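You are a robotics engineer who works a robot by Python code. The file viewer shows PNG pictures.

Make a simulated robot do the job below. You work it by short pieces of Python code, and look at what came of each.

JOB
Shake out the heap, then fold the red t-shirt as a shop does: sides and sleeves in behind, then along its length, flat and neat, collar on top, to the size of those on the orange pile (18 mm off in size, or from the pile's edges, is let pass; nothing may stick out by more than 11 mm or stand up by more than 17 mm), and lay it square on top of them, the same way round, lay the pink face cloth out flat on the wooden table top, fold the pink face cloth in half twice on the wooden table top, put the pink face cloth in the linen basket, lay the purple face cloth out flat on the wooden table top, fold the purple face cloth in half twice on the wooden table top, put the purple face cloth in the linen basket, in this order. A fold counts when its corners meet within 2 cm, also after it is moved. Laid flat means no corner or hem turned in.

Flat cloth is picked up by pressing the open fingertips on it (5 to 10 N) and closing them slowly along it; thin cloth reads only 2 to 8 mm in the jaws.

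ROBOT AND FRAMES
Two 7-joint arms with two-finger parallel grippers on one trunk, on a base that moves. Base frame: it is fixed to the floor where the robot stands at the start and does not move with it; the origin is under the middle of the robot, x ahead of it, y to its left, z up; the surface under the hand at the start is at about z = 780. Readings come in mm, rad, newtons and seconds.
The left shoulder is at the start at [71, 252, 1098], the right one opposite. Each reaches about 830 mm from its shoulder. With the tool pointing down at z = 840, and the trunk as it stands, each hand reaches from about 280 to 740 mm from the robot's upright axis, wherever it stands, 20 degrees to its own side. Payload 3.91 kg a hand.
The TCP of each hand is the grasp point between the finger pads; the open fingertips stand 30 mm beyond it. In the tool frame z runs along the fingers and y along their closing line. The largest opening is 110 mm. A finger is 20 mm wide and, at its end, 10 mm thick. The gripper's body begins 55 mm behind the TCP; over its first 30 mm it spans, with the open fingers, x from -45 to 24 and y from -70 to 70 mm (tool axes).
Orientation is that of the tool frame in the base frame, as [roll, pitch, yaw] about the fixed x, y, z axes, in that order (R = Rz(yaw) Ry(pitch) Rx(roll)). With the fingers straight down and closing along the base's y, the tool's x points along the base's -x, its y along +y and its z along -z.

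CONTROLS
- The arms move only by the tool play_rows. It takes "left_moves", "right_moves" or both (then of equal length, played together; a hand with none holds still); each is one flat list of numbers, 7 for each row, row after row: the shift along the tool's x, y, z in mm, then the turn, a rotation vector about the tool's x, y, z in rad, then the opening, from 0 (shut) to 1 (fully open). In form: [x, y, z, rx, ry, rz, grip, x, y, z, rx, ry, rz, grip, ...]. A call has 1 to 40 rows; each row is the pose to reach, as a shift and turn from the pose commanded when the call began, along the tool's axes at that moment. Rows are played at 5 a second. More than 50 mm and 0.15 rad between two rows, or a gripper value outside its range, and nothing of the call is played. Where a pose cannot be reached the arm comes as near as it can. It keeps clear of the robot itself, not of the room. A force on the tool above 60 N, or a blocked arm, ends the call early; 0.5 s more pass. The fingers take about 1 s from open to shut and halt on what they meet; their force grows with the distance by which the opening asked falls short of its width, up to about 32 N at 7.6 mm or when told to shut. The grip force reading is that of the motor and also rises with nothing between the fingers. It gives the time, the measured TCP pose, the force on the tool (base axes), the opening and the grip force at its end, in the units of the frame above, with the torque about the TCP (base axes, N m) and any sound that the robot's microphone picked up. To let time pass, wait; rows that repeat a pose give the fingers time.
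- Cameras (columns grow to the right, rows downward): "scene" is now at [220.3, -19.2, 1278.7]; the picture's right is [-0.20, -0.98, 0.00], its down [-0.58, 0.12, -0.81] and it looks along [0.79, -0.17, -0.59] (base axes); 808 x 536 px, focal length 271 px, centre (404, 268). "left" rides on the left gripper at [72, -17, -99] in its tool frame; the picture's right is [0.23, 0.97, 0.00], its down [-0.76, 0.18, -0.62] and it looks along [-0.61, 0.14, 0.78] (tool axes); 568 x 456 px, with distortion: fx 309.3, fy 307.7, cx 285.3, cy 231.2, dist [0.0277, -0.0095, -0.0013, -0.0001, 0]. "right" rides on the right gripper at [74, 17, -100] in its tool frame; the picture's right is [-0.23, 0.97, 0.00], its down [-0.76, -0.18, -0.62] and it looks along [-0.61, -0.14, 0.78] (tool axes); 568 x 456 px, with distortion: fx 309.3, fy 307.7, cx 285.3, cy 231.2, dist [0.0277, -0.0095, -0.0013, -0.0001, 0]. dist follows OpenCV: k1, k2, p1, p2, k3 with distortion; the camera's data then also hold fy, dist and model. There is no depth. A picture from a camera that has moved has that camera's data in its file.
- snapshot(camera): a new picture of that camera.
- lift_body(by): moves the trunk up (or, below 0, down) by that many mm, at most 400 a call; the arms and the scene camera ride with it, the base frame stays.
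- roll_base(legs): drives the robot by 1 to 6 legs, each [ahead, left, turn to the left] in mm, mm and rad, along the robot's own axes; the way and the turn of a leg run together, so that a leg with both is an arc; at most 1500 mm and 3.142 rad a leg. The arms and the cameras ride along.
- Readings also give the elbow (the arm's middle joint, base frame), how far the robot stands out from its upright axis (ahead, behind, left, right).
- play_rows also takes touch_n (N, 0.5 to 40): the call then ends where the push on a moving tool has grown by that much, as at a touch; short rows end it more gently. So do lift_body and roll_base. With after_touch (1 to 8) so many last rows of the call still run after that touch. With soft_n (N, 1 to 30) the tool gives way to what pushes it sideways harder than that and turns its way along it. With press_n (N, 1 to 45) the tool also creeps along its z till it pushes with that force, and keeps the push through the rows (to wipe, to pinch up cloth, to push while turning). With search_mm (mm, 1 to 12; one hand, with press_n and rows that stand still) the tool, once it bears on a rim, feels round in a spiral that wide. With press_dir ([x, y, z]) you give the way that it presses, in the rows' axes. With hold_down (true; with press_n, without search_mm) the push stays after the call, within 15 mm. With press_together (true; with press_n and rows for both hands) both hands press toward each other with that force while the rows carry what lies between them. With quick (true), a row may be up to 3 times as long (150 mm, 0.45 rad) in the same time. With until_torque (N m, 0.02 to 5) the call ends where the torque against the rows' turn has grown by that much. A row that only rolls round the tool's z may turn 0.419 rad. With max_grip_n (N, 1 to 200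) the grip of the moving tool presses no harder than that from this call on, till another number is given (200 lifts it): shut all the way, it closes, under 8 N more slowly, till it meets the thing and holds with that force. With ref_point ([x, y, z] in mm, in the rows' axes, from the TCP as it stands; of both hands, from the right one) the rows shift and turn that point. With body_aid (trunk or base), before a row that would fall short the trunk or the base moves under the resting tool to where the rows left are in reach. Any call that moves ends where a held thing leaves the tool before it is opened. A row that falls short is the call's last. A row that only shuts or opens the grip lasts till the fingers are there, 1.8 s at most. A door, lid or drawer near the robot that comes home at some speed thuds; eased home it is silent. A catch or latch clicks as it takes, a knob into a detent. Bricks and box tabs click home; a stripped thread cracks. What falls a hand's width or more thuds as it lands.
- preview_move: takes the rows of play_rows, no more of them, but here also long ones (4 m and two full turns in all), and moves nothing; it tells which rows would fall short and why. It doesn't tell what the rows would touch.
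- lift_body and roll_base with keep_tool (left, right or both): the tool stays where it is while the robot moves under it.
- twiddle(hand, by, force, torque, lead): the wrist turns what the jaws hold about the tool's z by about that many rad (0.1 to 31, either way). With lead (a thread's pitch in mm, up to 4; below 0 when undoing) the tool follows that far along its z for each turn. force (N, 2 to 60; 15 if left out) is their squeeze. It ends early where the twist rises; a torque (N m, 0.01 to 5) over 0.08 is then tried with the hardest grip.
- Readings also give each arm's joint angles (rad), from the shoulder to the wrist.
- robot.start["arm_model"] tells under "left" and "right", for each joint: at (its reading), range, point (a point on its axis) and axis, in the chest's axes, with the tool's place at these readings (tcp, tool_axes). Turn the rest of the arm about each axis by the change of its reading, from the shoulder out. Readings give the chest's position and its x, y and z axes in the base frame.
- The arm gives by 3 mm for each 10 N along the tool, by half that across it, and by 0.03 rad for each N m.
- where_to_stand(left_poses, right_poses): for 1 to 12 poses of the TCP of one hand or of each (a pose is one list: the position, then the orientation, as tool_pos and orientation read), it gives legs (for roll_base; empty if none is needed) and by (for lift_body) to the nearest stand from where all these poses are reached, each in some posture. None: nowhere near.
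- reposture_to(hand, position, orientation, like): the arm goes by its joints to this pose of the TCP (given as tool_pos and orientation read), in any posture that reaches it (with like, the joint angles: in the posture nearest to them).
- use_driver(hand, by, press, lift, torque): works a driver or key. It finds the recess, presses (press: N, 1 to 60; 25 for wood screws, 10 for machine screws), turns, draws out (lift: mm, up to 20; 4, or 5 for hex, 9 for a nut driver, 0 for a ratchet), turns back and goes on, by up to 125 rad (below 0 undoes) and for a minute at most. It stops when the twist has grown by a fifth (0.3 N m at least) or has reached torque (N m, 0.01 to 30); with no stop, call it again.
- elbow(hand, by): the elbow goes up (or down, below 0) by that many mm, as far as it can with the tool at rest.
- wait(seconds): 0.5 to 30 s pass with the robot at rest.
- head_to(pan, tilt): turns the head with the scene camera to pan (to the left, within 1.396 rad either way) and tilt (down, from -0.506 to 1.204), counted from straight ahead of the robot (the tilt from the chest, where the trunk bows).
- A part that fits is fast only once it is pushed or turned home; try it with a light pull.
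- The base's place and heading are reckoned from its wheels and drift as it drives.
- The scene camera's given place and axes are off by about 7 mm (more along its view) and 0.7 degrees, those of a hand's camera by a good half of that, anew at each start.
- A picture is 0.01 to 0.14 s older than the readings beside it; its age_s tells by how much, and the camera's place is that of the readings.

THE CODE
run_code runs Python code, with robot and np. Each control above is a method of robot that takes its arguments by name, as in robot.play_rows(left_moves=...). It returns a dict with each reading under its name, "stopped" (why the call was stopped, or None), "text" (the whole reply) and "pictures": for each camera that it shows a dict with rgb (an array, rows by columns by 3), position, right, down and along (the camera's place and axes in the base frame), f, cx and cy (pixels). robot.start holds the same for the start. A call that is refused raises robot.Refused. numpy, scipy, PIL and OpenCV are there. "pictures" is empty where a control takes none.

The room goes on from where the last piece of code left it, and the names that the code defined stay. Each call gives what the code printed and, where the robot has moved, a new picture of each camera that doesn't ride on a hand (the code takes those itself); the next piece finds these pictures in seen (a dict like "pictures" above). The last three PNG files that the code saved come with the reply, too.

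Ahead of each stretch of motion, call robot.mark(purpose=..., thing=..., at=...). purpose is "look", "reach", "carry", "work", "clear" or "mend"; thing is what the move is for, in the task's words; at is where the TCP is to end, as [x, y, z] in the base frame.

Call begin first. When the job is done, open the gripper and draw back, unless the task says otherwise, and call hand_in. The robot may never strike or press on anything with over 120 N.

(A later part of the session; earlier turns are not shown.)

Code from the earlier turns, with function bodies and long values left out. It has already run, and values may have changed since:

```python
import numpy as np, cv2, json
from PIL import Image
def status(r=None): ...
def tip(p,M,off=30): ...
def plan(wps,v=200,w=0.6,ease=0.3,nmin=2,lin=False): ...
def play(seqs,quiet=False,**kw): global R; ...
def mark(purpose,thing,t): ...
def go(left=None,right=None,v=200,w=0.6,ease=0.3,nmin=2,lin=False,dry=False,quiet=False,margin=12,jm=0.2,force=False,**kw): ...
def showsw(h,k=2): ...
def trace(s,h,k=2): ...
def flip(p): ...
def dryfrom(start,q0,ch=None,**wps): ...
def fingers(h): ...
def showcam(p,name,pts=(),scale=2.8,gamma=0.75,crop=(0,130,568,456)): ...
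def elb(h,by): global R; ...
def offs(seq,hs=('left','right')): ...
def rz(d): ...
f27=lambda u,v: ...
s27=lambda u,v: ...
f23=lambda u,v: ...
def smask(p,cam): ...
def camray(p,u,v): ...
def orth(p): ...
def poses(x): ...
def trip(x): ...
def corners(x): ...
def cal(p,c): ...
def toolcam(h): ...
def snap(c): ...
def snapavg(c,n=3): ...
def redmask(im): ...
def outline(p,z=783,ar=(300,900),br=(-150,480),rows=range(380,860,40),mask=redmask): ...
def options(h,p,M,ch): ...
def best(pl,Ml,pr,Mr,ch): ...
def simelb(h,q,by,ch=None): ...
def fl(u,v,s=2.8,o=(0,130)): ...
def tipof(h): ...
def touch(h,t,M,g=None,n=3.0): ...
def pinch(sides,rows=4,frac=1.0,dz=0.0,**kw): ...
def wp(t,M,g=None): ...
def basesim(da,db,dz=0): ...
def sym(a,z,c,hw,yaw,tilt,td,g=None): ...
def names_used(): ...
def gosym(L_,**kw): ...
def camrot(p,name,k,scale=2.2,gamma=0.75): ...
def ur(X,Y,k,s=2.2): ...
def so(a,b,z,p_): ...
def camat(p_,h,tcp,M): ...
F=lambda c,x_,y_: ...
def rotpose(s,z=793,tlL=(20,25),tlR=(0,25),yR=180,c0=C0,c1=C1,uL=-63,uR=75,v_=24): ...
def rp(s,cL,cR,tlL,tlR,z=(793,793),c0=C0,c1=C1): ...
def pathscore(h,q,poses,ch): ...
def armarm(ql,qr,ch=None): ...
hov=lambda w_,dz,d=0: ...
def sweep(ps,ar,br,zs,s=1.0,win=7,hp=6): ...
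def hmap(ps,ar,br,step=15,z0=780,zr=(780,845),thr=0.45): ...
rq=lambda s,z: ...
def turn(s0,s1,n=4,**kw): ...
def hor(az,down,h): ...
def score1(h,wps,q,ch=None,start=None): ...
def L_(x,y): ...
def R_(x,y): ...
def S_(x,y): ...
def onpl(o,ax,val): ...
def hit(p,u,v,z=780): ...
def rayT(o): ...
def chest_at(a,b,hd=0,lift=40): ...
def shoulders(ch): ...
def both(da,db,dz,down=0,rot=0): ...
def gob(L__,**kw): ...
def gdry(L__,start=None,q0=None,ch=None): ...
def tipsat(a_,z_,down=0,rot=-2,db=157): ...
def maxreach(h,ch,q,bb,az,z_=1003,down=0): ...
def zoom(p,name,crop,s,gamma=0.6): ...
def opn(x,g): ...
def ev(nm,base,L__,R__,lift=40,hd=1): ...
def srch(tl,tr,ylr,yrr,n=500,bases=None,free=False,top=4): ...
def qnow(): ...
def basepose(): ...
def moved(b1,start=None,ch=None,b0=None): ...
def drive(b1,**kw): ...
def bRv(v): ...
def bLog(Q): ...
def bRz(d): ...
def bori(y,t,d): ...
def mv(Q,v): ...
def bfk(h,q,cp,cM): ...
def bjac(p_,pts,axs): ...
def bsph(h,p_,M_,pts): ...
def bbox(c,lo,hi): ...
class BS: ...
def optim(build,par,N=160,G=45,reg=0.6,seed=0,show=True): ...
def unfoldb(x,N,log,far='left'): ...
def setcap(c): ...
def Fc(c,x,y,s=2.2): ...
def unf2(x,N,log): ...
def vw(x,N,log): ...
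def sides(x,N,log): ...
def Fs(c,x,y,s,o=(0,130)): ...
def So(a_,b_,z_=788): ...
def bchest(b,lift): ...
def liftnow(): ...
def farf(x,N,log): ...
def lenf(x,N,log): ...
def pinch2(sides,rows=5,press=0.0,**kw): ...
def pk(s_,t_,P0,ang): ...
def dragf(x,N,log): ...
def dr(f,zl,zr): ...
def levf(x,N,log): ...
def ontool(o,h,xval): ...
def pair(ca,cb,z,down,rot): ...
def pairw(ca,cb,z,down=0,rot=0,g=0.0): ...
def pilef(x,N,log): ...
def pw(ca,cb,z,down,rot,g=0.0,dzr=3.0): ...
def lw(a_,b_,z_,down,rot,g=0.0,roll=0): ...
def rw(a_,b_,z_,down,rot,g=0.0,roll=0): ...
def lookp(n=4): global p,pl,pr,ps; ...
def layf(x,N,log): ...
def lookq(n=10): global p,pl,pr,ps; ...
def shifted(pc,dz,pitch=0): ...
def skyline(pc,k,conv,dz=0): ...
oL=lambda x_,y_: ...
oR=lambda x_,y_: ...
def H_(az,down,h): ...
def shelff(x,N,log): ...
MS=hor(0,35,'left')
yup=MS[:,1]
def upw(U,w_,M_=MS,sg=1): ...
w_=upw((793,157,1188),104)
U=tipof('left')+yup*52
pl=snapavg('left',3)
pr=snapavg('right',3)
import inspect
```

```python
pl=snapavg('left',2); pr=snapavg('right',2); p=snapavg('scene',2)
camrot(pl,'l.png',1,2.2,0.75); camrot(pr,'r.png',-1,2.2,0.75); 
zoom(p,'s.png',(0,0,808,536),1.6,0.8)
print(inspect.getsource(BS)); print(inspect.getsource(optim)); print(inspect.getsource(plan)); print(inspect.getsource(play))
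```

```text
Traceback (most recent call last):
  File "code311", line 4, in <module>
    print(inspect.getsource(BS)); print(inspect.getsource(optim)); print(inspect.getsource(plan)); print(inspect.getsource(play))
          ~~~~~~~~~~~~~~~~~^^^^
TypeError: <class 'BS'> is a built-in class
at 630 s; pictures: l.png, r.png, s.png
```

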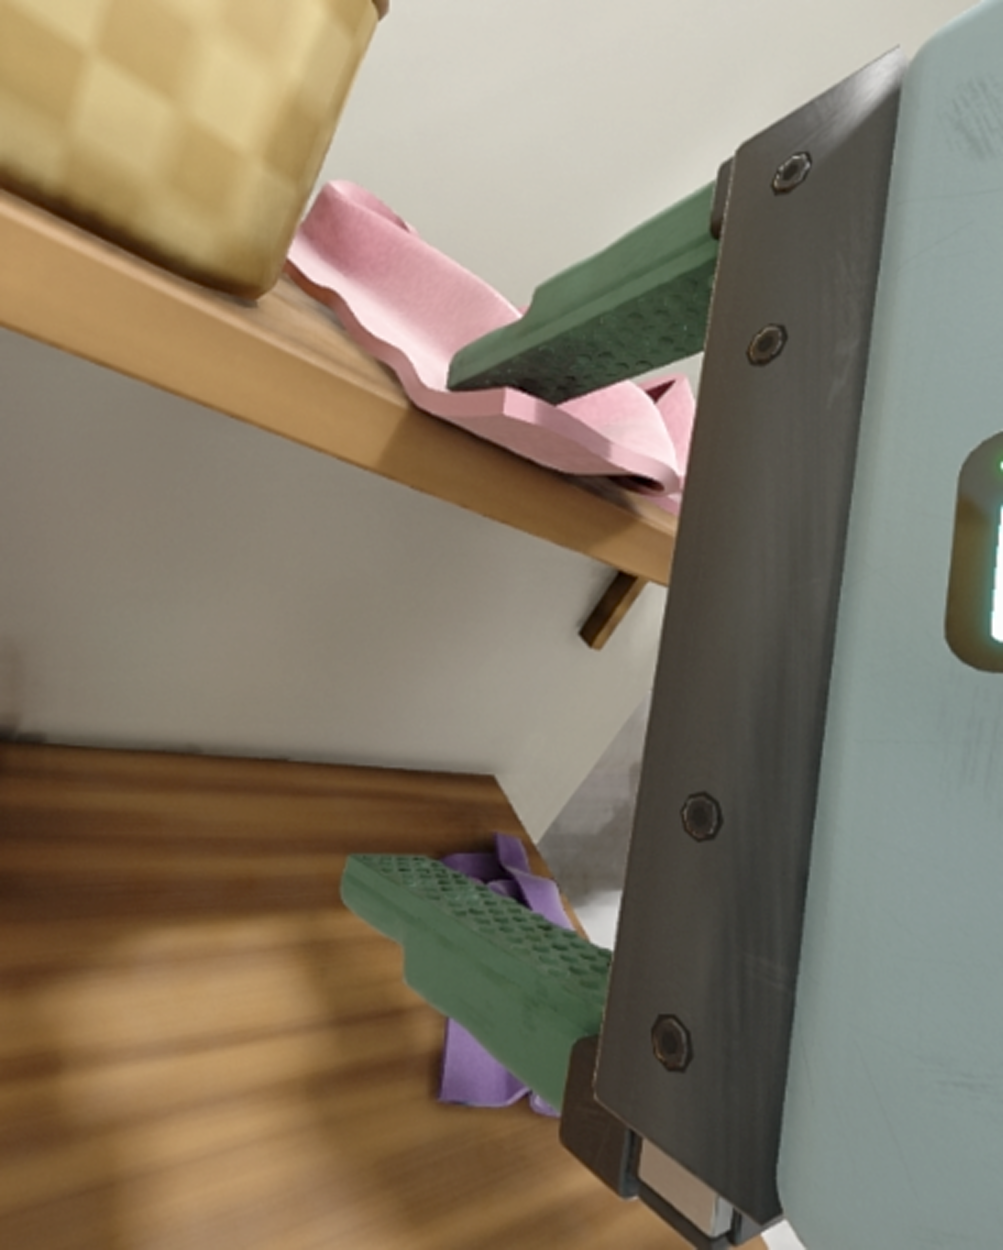

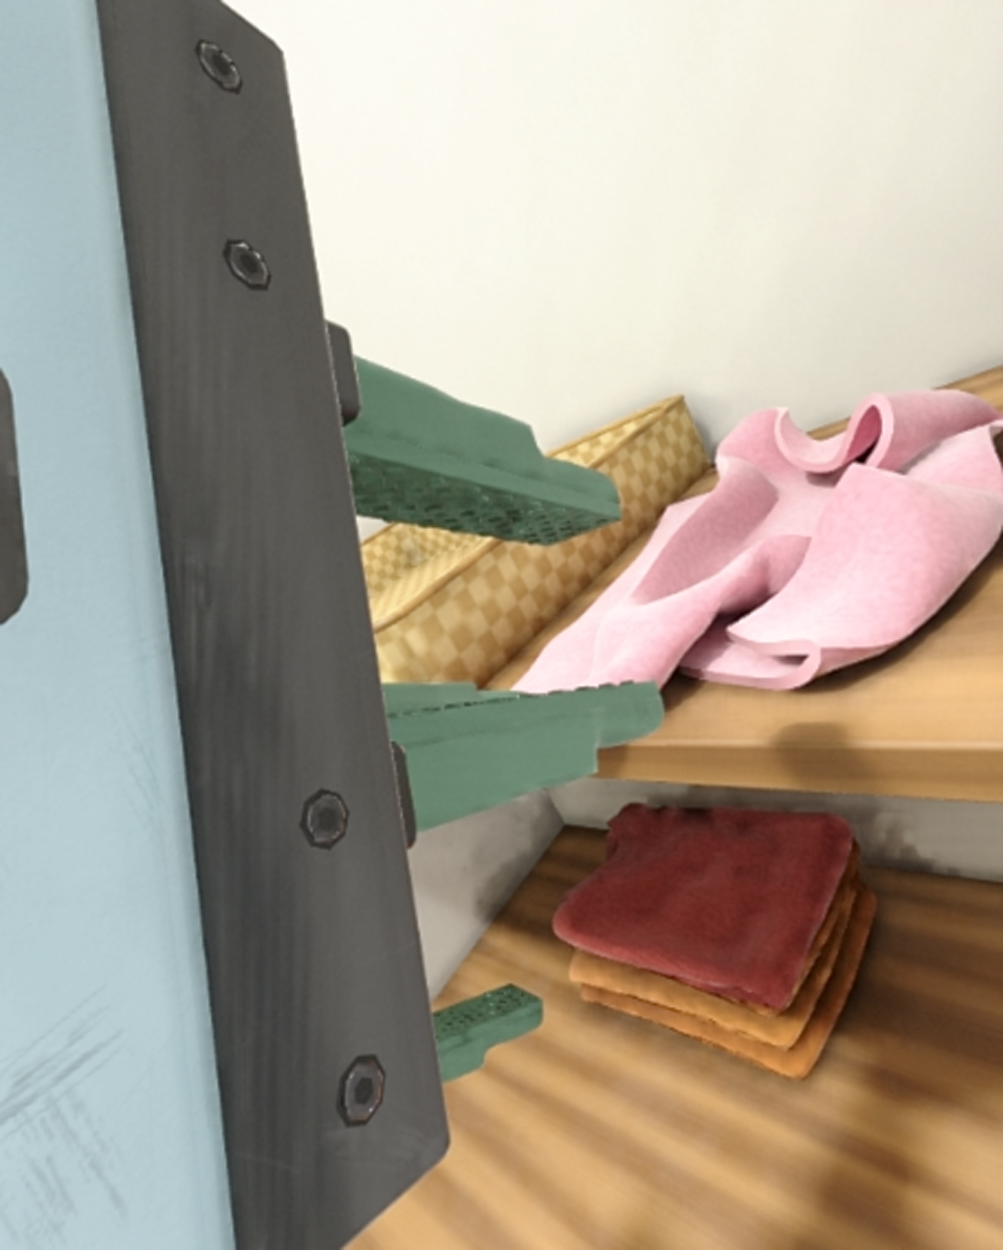

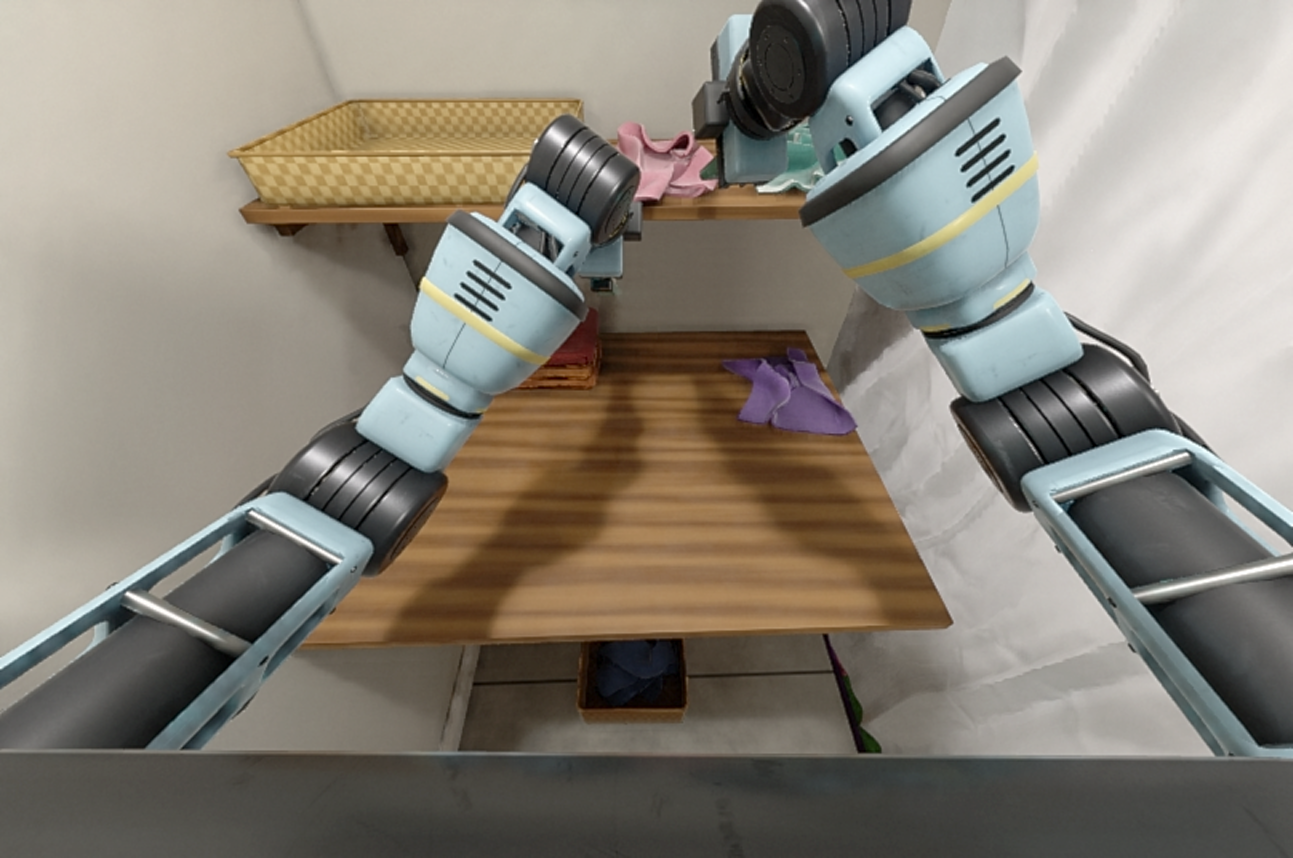

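```python
import linecache
def findsrc(pat,n=1):
    out=[]
    for i in range(320,0,-1):
        L=linecache.getlines('code%d'%i)
        if L and any(pat in l for l in L) and not any('def findsrc' in l for l in L):
            out.append(i)
    return out
ix=findsrc('class BS'); print(ix)
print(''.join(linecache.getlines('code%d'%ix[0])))
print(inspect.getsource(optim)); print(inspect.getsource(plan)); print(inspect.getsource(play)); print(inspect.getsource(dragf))
```

```text
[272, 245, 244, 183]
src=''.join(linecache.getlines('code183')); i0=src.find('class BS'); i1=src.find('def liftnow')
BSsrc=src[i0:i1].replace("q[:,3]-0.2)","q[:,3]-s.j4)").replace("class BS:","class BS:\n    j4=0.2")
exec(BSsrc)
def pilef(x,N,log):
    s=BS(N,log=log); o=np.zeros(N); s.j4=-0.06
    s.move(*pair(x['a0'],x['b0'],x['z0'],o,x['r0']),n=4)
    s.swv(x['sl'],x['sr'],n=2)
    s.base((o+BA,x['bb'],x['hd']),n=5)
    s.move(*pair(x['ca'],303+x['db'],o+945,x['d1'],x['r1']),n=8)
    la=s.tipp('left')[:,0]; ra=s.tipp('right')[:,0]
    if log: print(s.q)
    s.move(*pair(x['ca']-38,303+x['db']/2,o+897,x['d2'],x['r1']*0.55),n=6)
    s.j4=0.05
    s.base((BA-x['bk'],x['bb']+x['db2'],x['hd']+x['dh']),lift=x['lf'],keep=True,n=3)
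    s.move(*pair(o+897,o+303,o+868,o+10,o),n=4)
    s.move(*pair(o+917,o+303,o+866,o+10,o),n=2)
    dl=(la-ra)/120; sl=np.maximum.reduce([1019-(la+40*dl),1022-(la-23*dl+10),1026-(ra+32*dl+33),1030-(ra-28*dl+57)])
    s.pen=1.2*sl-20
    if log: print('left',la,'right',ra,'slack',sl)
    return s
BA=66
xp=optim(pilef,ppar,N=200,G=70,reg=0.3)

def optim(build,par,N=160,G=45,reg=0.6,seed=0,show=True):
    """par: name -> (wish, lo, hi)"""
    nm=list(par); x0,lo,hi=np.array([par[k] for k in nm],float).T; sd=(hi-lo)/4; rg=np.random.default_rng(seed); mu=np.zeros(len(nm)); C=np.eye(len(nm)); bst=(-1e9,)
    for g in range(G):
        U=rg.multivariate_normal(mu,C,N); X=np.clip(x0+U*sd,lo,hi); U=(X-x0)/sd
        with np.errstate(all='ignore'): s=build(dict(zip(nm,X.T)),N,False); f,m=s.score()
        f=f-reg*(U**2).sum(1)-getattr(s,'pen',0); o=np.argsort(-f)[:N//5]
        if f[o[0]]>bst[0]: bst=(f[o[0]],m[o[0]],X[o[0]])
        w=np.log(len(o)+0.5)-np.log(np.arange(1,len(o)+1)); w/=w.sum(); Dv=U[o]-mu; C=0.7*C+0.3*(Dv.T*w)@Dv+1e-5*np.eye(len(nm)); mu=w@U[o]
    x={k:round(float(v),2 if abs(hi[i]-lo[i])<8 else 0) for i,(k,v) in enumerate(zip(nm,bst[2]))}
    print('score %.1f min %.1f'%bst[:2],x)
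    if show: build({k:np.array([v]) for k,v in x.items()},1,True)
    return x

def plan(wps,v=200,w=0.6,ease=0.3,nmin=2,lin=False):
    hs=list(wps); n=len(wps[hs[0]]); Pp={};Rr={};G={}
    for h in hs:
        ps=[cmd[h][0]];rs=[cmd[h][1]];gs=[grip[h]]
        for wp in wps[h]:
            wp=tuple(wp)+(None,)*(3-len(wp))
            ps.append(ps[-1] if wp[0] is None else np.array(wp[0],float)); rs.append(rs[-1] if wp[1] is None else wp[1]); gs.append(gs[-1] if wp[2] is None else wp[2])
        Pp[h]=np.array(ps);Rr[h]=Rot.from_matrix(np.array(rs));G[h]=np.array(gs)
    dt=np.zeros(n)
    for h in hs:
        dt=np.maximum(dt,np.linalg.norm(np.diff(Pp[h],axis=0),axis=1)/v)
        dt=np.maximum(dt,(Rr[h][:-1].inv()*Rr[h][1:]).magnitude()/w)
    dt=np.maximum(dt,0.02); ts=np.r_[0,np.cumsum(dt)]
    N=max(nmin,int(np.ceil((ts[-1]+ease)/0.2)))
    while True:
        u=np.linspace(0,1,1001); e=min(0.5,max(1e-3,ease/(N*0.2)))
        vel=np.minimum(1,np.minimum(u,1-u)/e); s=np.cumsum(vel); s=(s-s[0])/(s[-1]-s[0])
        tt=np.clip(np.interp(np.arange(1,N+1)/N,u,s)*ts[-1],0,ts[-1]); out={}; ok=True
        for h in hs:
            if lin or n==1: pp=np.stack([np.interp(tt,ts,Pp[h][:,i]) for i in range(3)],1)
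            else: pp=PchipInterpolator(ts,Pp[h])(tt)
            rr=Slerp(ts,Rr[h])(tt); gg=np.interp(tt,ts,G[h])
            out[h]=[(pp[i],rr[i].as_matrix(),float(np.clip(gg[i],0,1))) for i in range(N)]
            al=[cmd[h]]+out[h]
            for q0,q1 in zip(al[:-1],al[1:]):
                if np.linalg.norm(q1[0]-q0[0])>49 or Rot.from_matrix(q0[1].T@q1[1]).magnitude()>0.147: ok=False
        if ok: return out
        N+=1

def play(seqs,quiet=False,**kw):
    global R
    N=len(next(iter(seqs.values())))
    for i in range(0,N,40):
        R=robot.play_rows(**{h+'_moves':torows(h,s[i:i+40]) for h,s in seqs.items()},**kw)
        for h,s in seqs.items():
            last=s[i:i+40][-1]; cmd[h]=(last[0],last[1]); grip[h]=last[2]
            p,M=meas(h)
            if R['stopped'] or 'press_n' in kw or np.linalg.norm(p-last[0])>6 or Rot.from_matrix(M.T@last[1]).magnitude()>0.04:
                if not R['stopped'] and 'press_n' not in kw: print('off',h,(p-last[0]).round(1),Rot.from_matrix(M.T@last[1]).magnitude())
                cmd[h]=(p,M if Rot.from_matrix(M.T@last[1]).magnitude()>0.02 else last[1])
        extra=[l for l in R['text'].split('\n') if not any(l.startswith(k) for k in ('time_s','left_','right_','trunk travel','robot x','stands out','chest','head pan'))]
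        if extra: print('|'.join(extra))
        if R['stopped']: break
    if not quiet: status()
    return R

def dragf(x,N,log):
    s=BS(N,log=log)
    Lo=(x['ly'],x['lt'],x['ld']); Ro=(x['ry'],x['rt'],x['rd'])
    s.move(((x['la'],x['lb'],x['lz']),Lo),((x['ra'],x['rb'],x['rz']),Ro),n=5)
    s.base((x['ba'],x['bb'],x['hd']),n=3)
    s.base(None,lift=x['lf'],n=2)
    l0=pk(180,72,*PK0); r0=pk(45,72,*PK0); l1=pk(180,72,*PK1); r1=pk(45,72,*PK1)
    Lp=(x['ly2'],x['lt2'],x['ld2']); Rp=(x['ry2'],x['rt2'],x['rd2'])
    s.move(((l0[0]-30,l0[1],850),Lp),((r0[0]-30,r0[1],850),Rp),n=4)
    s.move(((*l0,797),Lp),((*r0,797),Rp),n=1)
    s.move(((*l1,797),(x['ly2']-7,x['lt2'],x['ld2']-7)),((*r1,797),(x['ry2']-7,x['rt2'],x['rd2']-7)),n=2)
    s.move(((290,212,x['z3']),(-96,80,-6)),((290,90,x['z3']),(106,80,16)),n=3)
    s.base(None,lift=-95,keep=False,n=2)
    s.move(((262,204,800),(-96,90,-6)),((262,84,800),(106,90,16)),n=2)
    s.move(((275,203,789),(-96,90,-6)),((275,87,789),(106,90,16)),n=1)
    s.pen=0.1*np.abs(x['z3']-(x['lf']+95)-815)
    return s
at 630 s; pictures: none, as the robot has not moved
```

```python
mark('reach','pink face cloth',(702,157.5,1193))
go(left=[upw((718,157.5,1194),104),upw((709,157.5,1196),100),upw((704,157.5,1196),84),upw((704,157.5,1196),40),upw((704,157.5,1196),14)],v=45,lin=True,margin=-40,quiet=True)
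play({'left':[upw((704,157.5,1196),w_)[:2]+(0.0,) for w_ in (6,4,4)]})
pl=snapavg('left',2); pr=snapavg('right',2)
camrot(pl,'l.png',1,2.2,0.75); camrot(pr,'r.png',-1,2.2,0.75)
```

```text
left joints allow a turn about the tool's z of: [2.618, -1.396]|stops so far: 6
left joints allow a turn about the tool's z of: [2.618, -1.396]|stops so far: 6
t 632.4 stopped None
  left [ 678.1  157.4 1211.5] z [ 0.82 -0.   -0.57] y [ 0.57 -0.    0.82] w 2.8 gf 32.3 F [ 0.4 -1.5 -0.4] elb [ 340.  323. 1134.] q [ 1.52 -0.07 -0.59  1.27  0.1  -1.53 -0.99]
  right [ 654.2   34.2 1277.2] z [ 0.84  0.21 -0.5 ] y [-0.48 -0.12 -0.87] w 32.8 gf 0.0 F [ 0.3  0.3 -0.8] elb [ 350. -187. 1169.] q [ 1.63  0.19 -0.7   1.47  0.51 -1.46 -1.04]
at 632 s; pictures: scene, l.png, r.png
```

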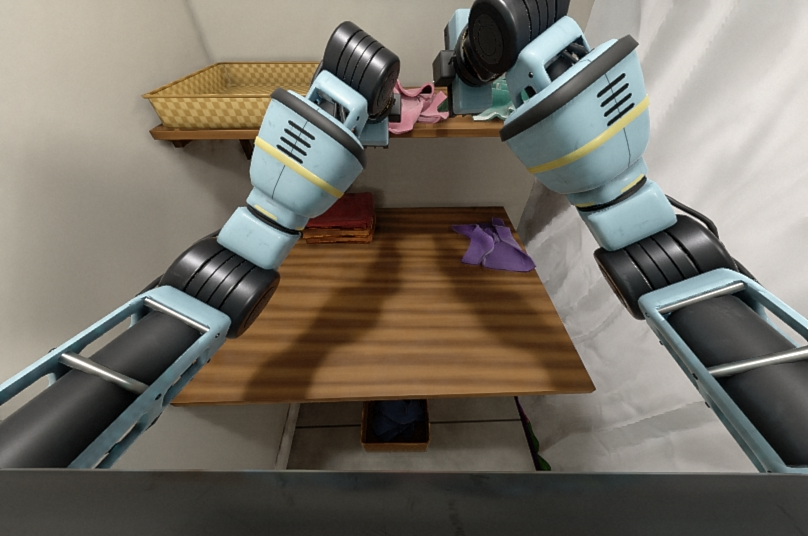

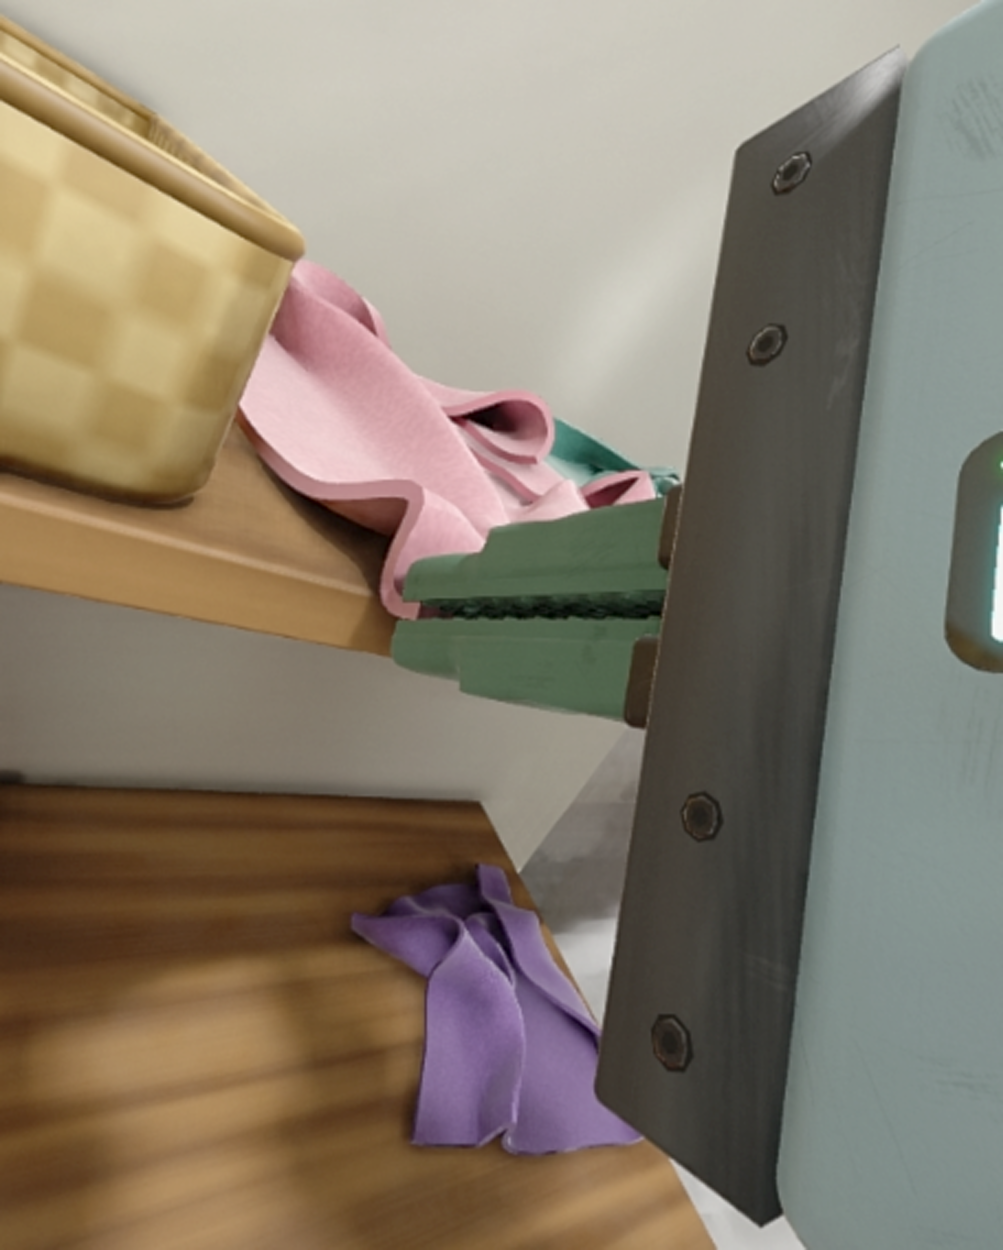

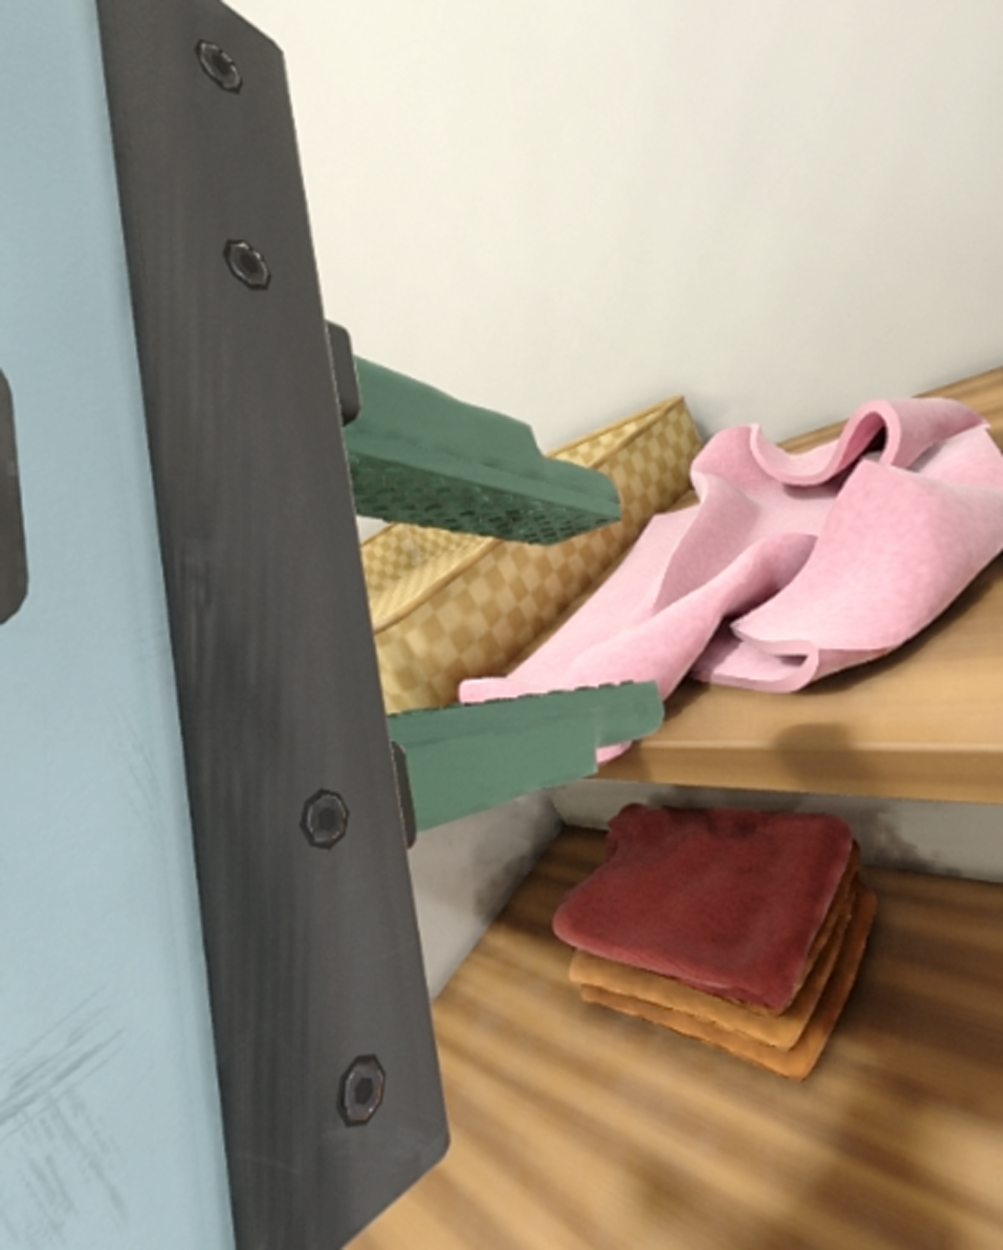

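```python
pl=snapavg('left',4)
im=np.rot90(pl['rgb'],1); crop=im[190:330,130:290]; crop=(255*(crop/255.)**0.6).astype(np.uint8)
Image.fromarray(cv2.resize(np.ascontiguousarray(crop),None,fx=7,fy=7,interpolation=cv2.INTER_CUBIC)).save('z.png')
```

```text
at 632 s; pictures: z.png
```

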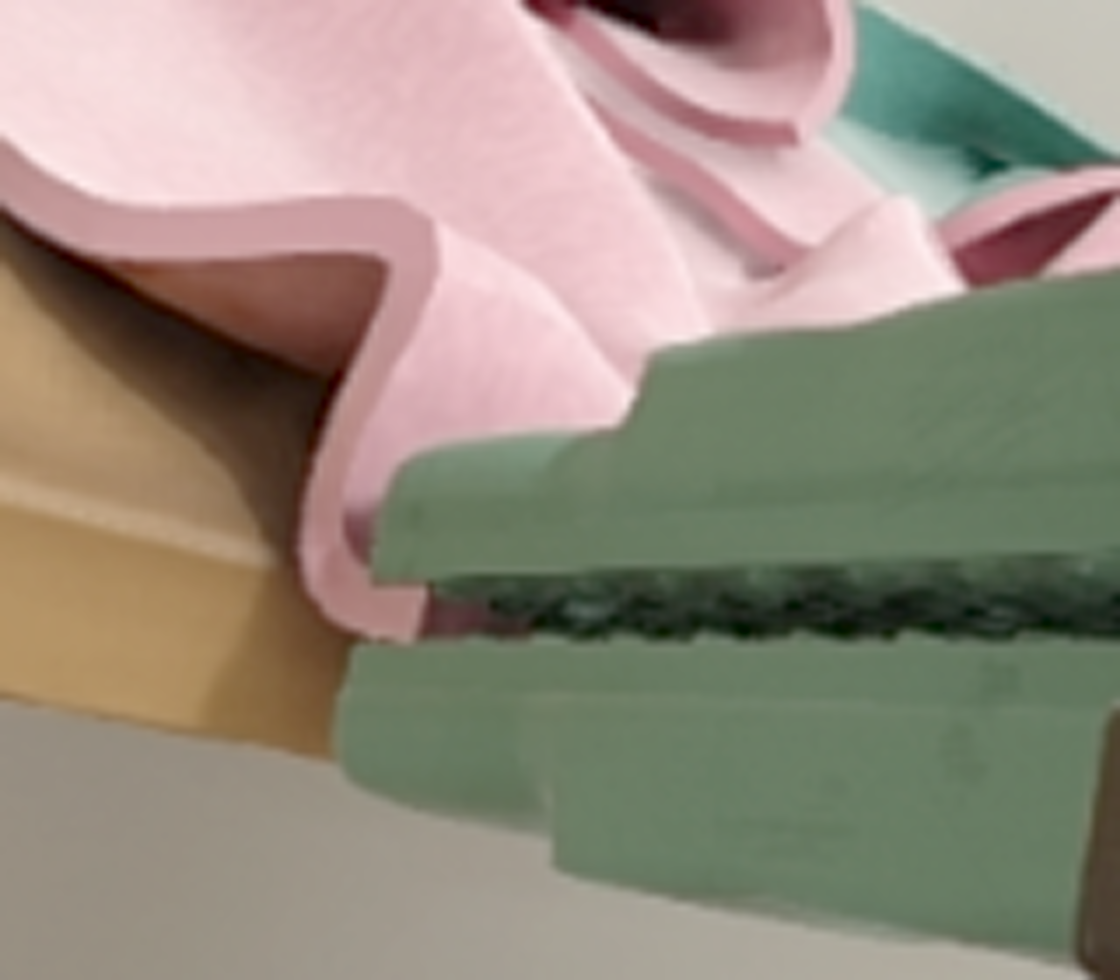

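```python
mark('mend','pink face cloth',(652,160,1200))
ML=hor(0,10,'left')
go(left=[wp((680,160,1196),ML,0.0)],v=60,w=0.5,margin=-40)
pl=snapavg('left',3); pr=snapavg('right',2)
camrot(pl,'l.png',1,2.2,0.75); camrot(pr,'r.png',-1,2.2,0.75)
```

```text
sim left ikerr 0.0 jm 0.34 j2 {'basket': (74, 'body')} q [ 1.28  0.06 -0.72  1.61 -0.23 -1.27 -0.81] elb [ 311.  362. 1057.]
left joints allow a turn about the tool's z of: [3.84, -1.222]|stops so far: 6
t 634.0 stopped None
  left [ 650.2  159.8 1200.9] z [ 0.98 -0.   -0.17] y [0.17 0.   0.98] w 2.8 gf 31.7 F [ 0.2 -2.5 -0.6] elb [ 311.  363. 1057.] q [ 1.28  0.06 -0.72  1.61 -0.22 -1.27 -0.81]
  right [ 654.3   34.2 1277.3] z [ 0.84  0.21 -0.5 ] y [-0.48 -0.12 -0.87] w 32.8 gf 0.0 F [ 0.3  0.1 -0.6] elb [ 350. -187. 1169.] q [ 1.63  0.19 -0.7   1.47  0.51 -1.46 -1.04]
at 634 s; pictures: scene, l.png, r.png
```

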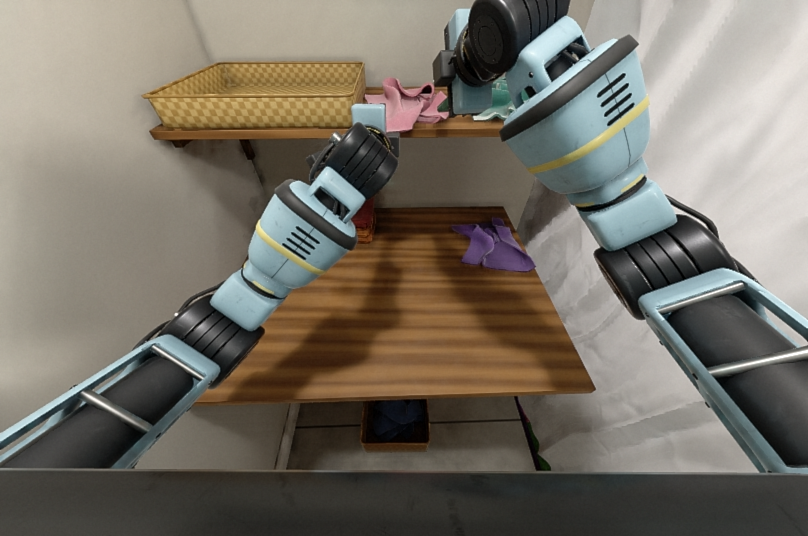

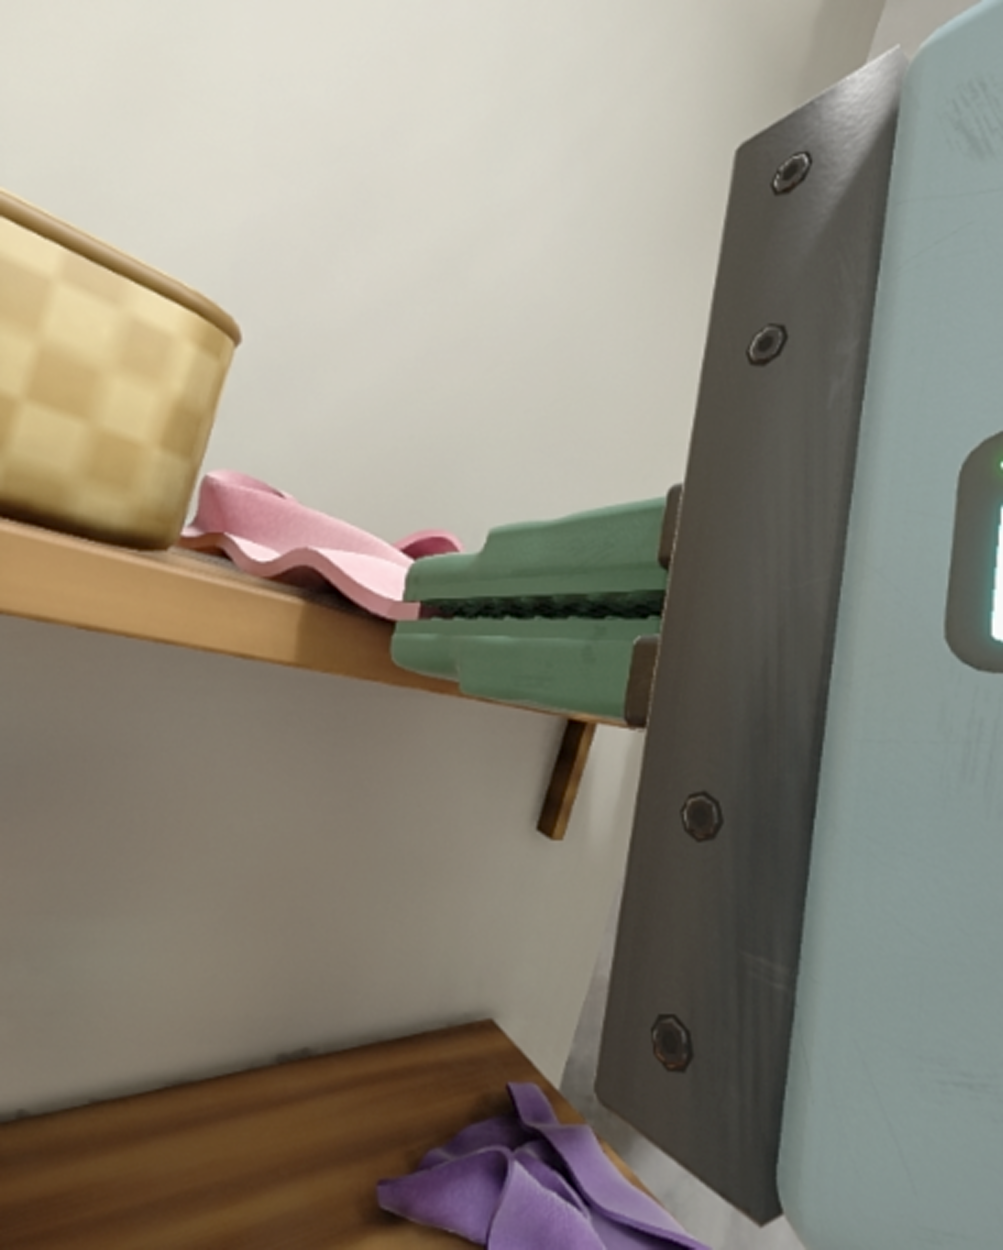

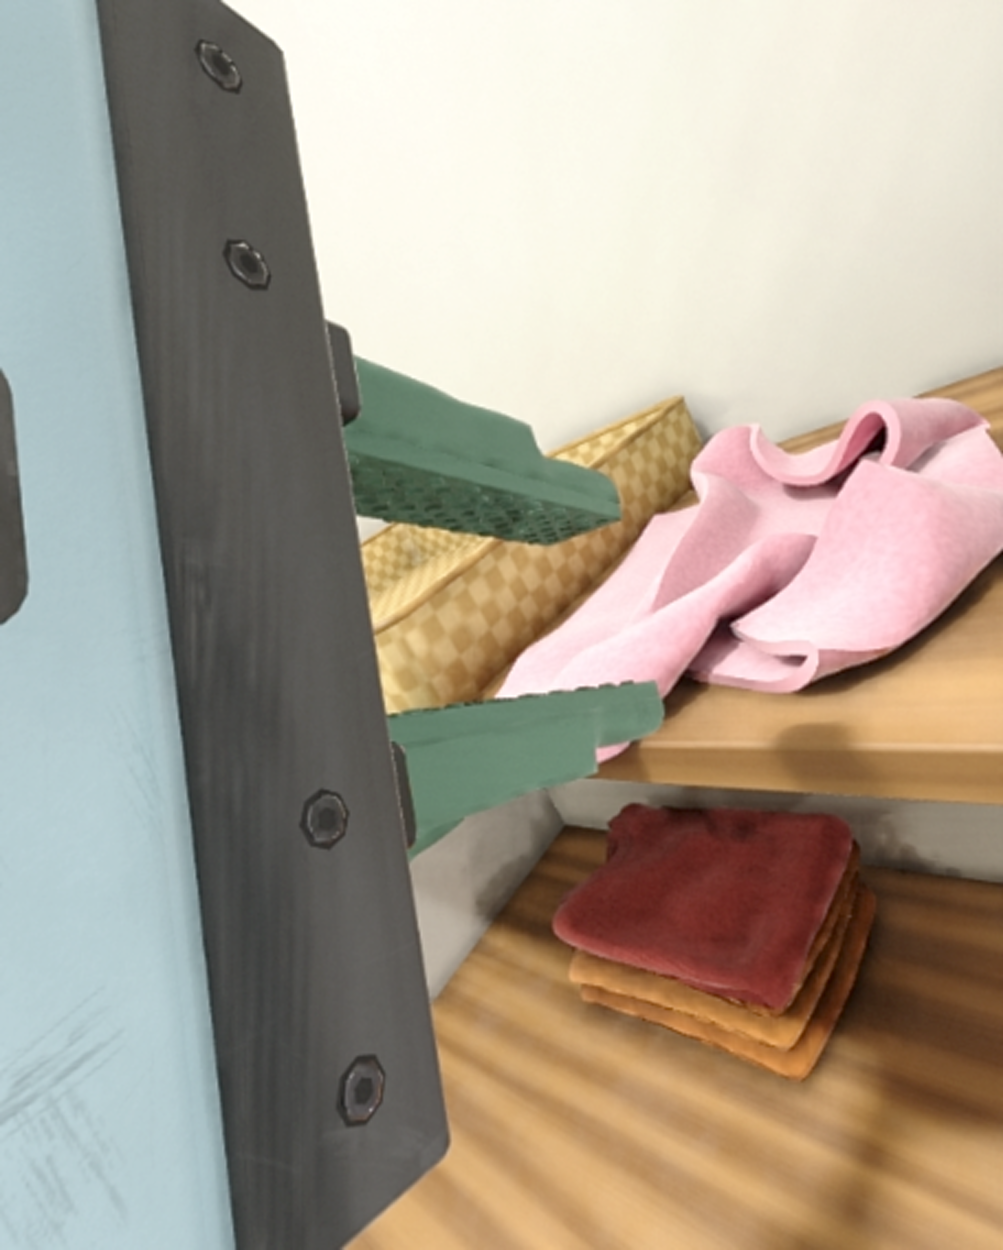

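```python
mark('mend','pink face cloth',(672,160,1199))
def low(L,w_,M_): return wp(np.array(L,float)+M_[:,1]*w_/2,M_,w_/110)
play({'left':[low((679.5,160,1194),10,ML)[:2]+(0.16,),low((679.5,160,1193.5),17,ML),low((680,160,1193),18,ML),low((686,160,1191),18,ML),low((695,160,1189.5),18,ML),low((702,160,1189),18,ML)]},quiet=True)
pl=snapavg('left',3); camrot(pl,'l.png',1,2.2,0.75); status()
```

```text
left joints allow a turn about the tool's z of: [3.665, -1.222]|stops so far: 6
t 635.5 stopped None
  left [ 674.3  160.5 1202.4] z [ 0.98 -0.   -0.18] y [0.18 0.   0.98] w 17.8 gf 0.0 F [-0.3 -2.5 -0.6] elb [ 317.  357. 1069.] q [ 1.32  0.04 -0.72  1.5  -0.21 -1.2  -0.8 ]
  right [ 654.3   34.3 1277.2] z [ 0.84  0.21 -0.5 ] y [-0.48 -0.12 -0.87] w 32.8 gf 0.1 F [ 0.3 -0.1 -0.6] elb [ 350. -187. 1169.] q [ 1.63  0.19 -0.7   1.47  0.51 -1.46 -1.04]
at 636 s; pictures: scene, l.png
```

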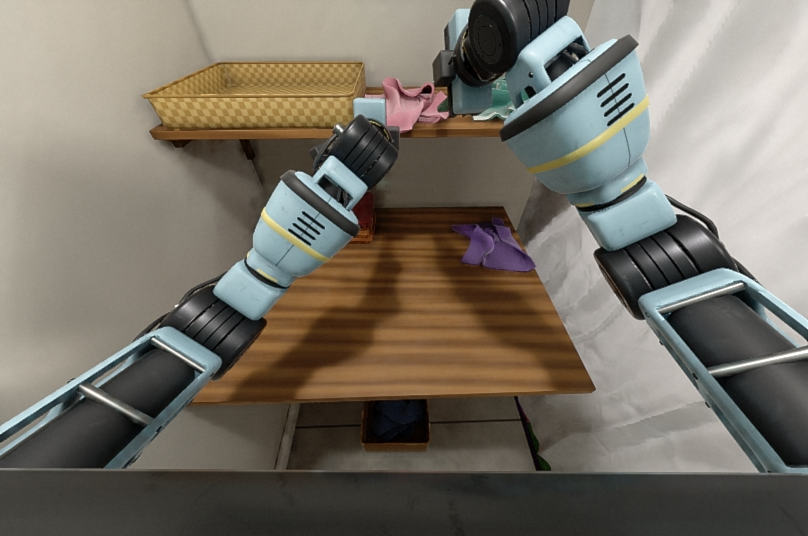

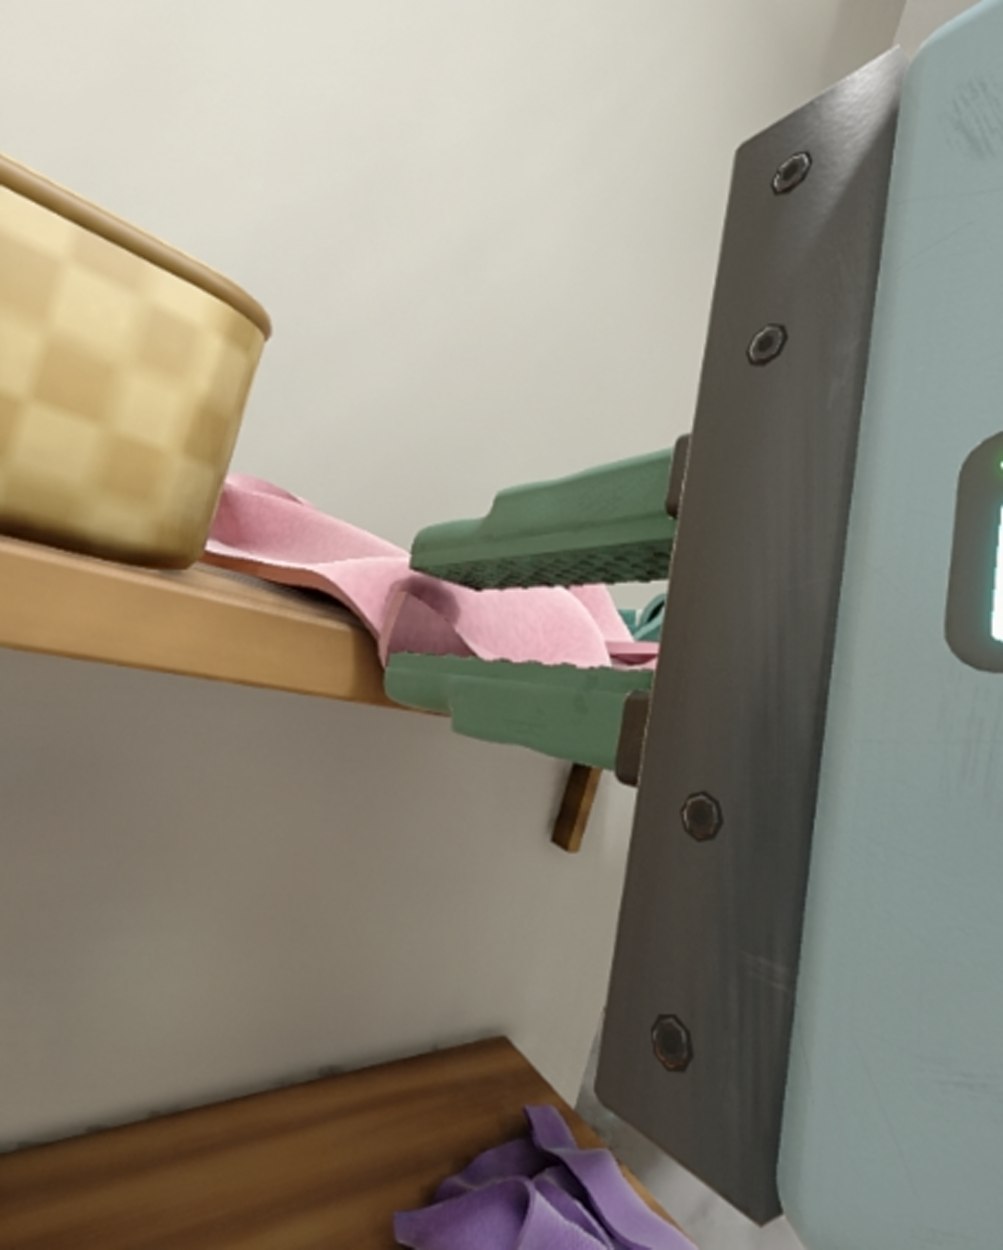

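```python
pl=snapavg('left',4); pr=snapavg('right',3)
im=np.rot90(pl['rgb'],1); crop=im[200:350,110:300]; crop=(255*(crop/255.)**0.6).astype(np.uint8)
Image.fromarray(cv2.resize(np.ascontiguousarray(crop),None,fx=6,fy=6,interpolation=cv2.INTER_CUBIC)).save('z.png')
camrot(pr,'r.png',-1,2.2,0.75)
```

```text
at 636 s; pictures: z.png, r.png
```

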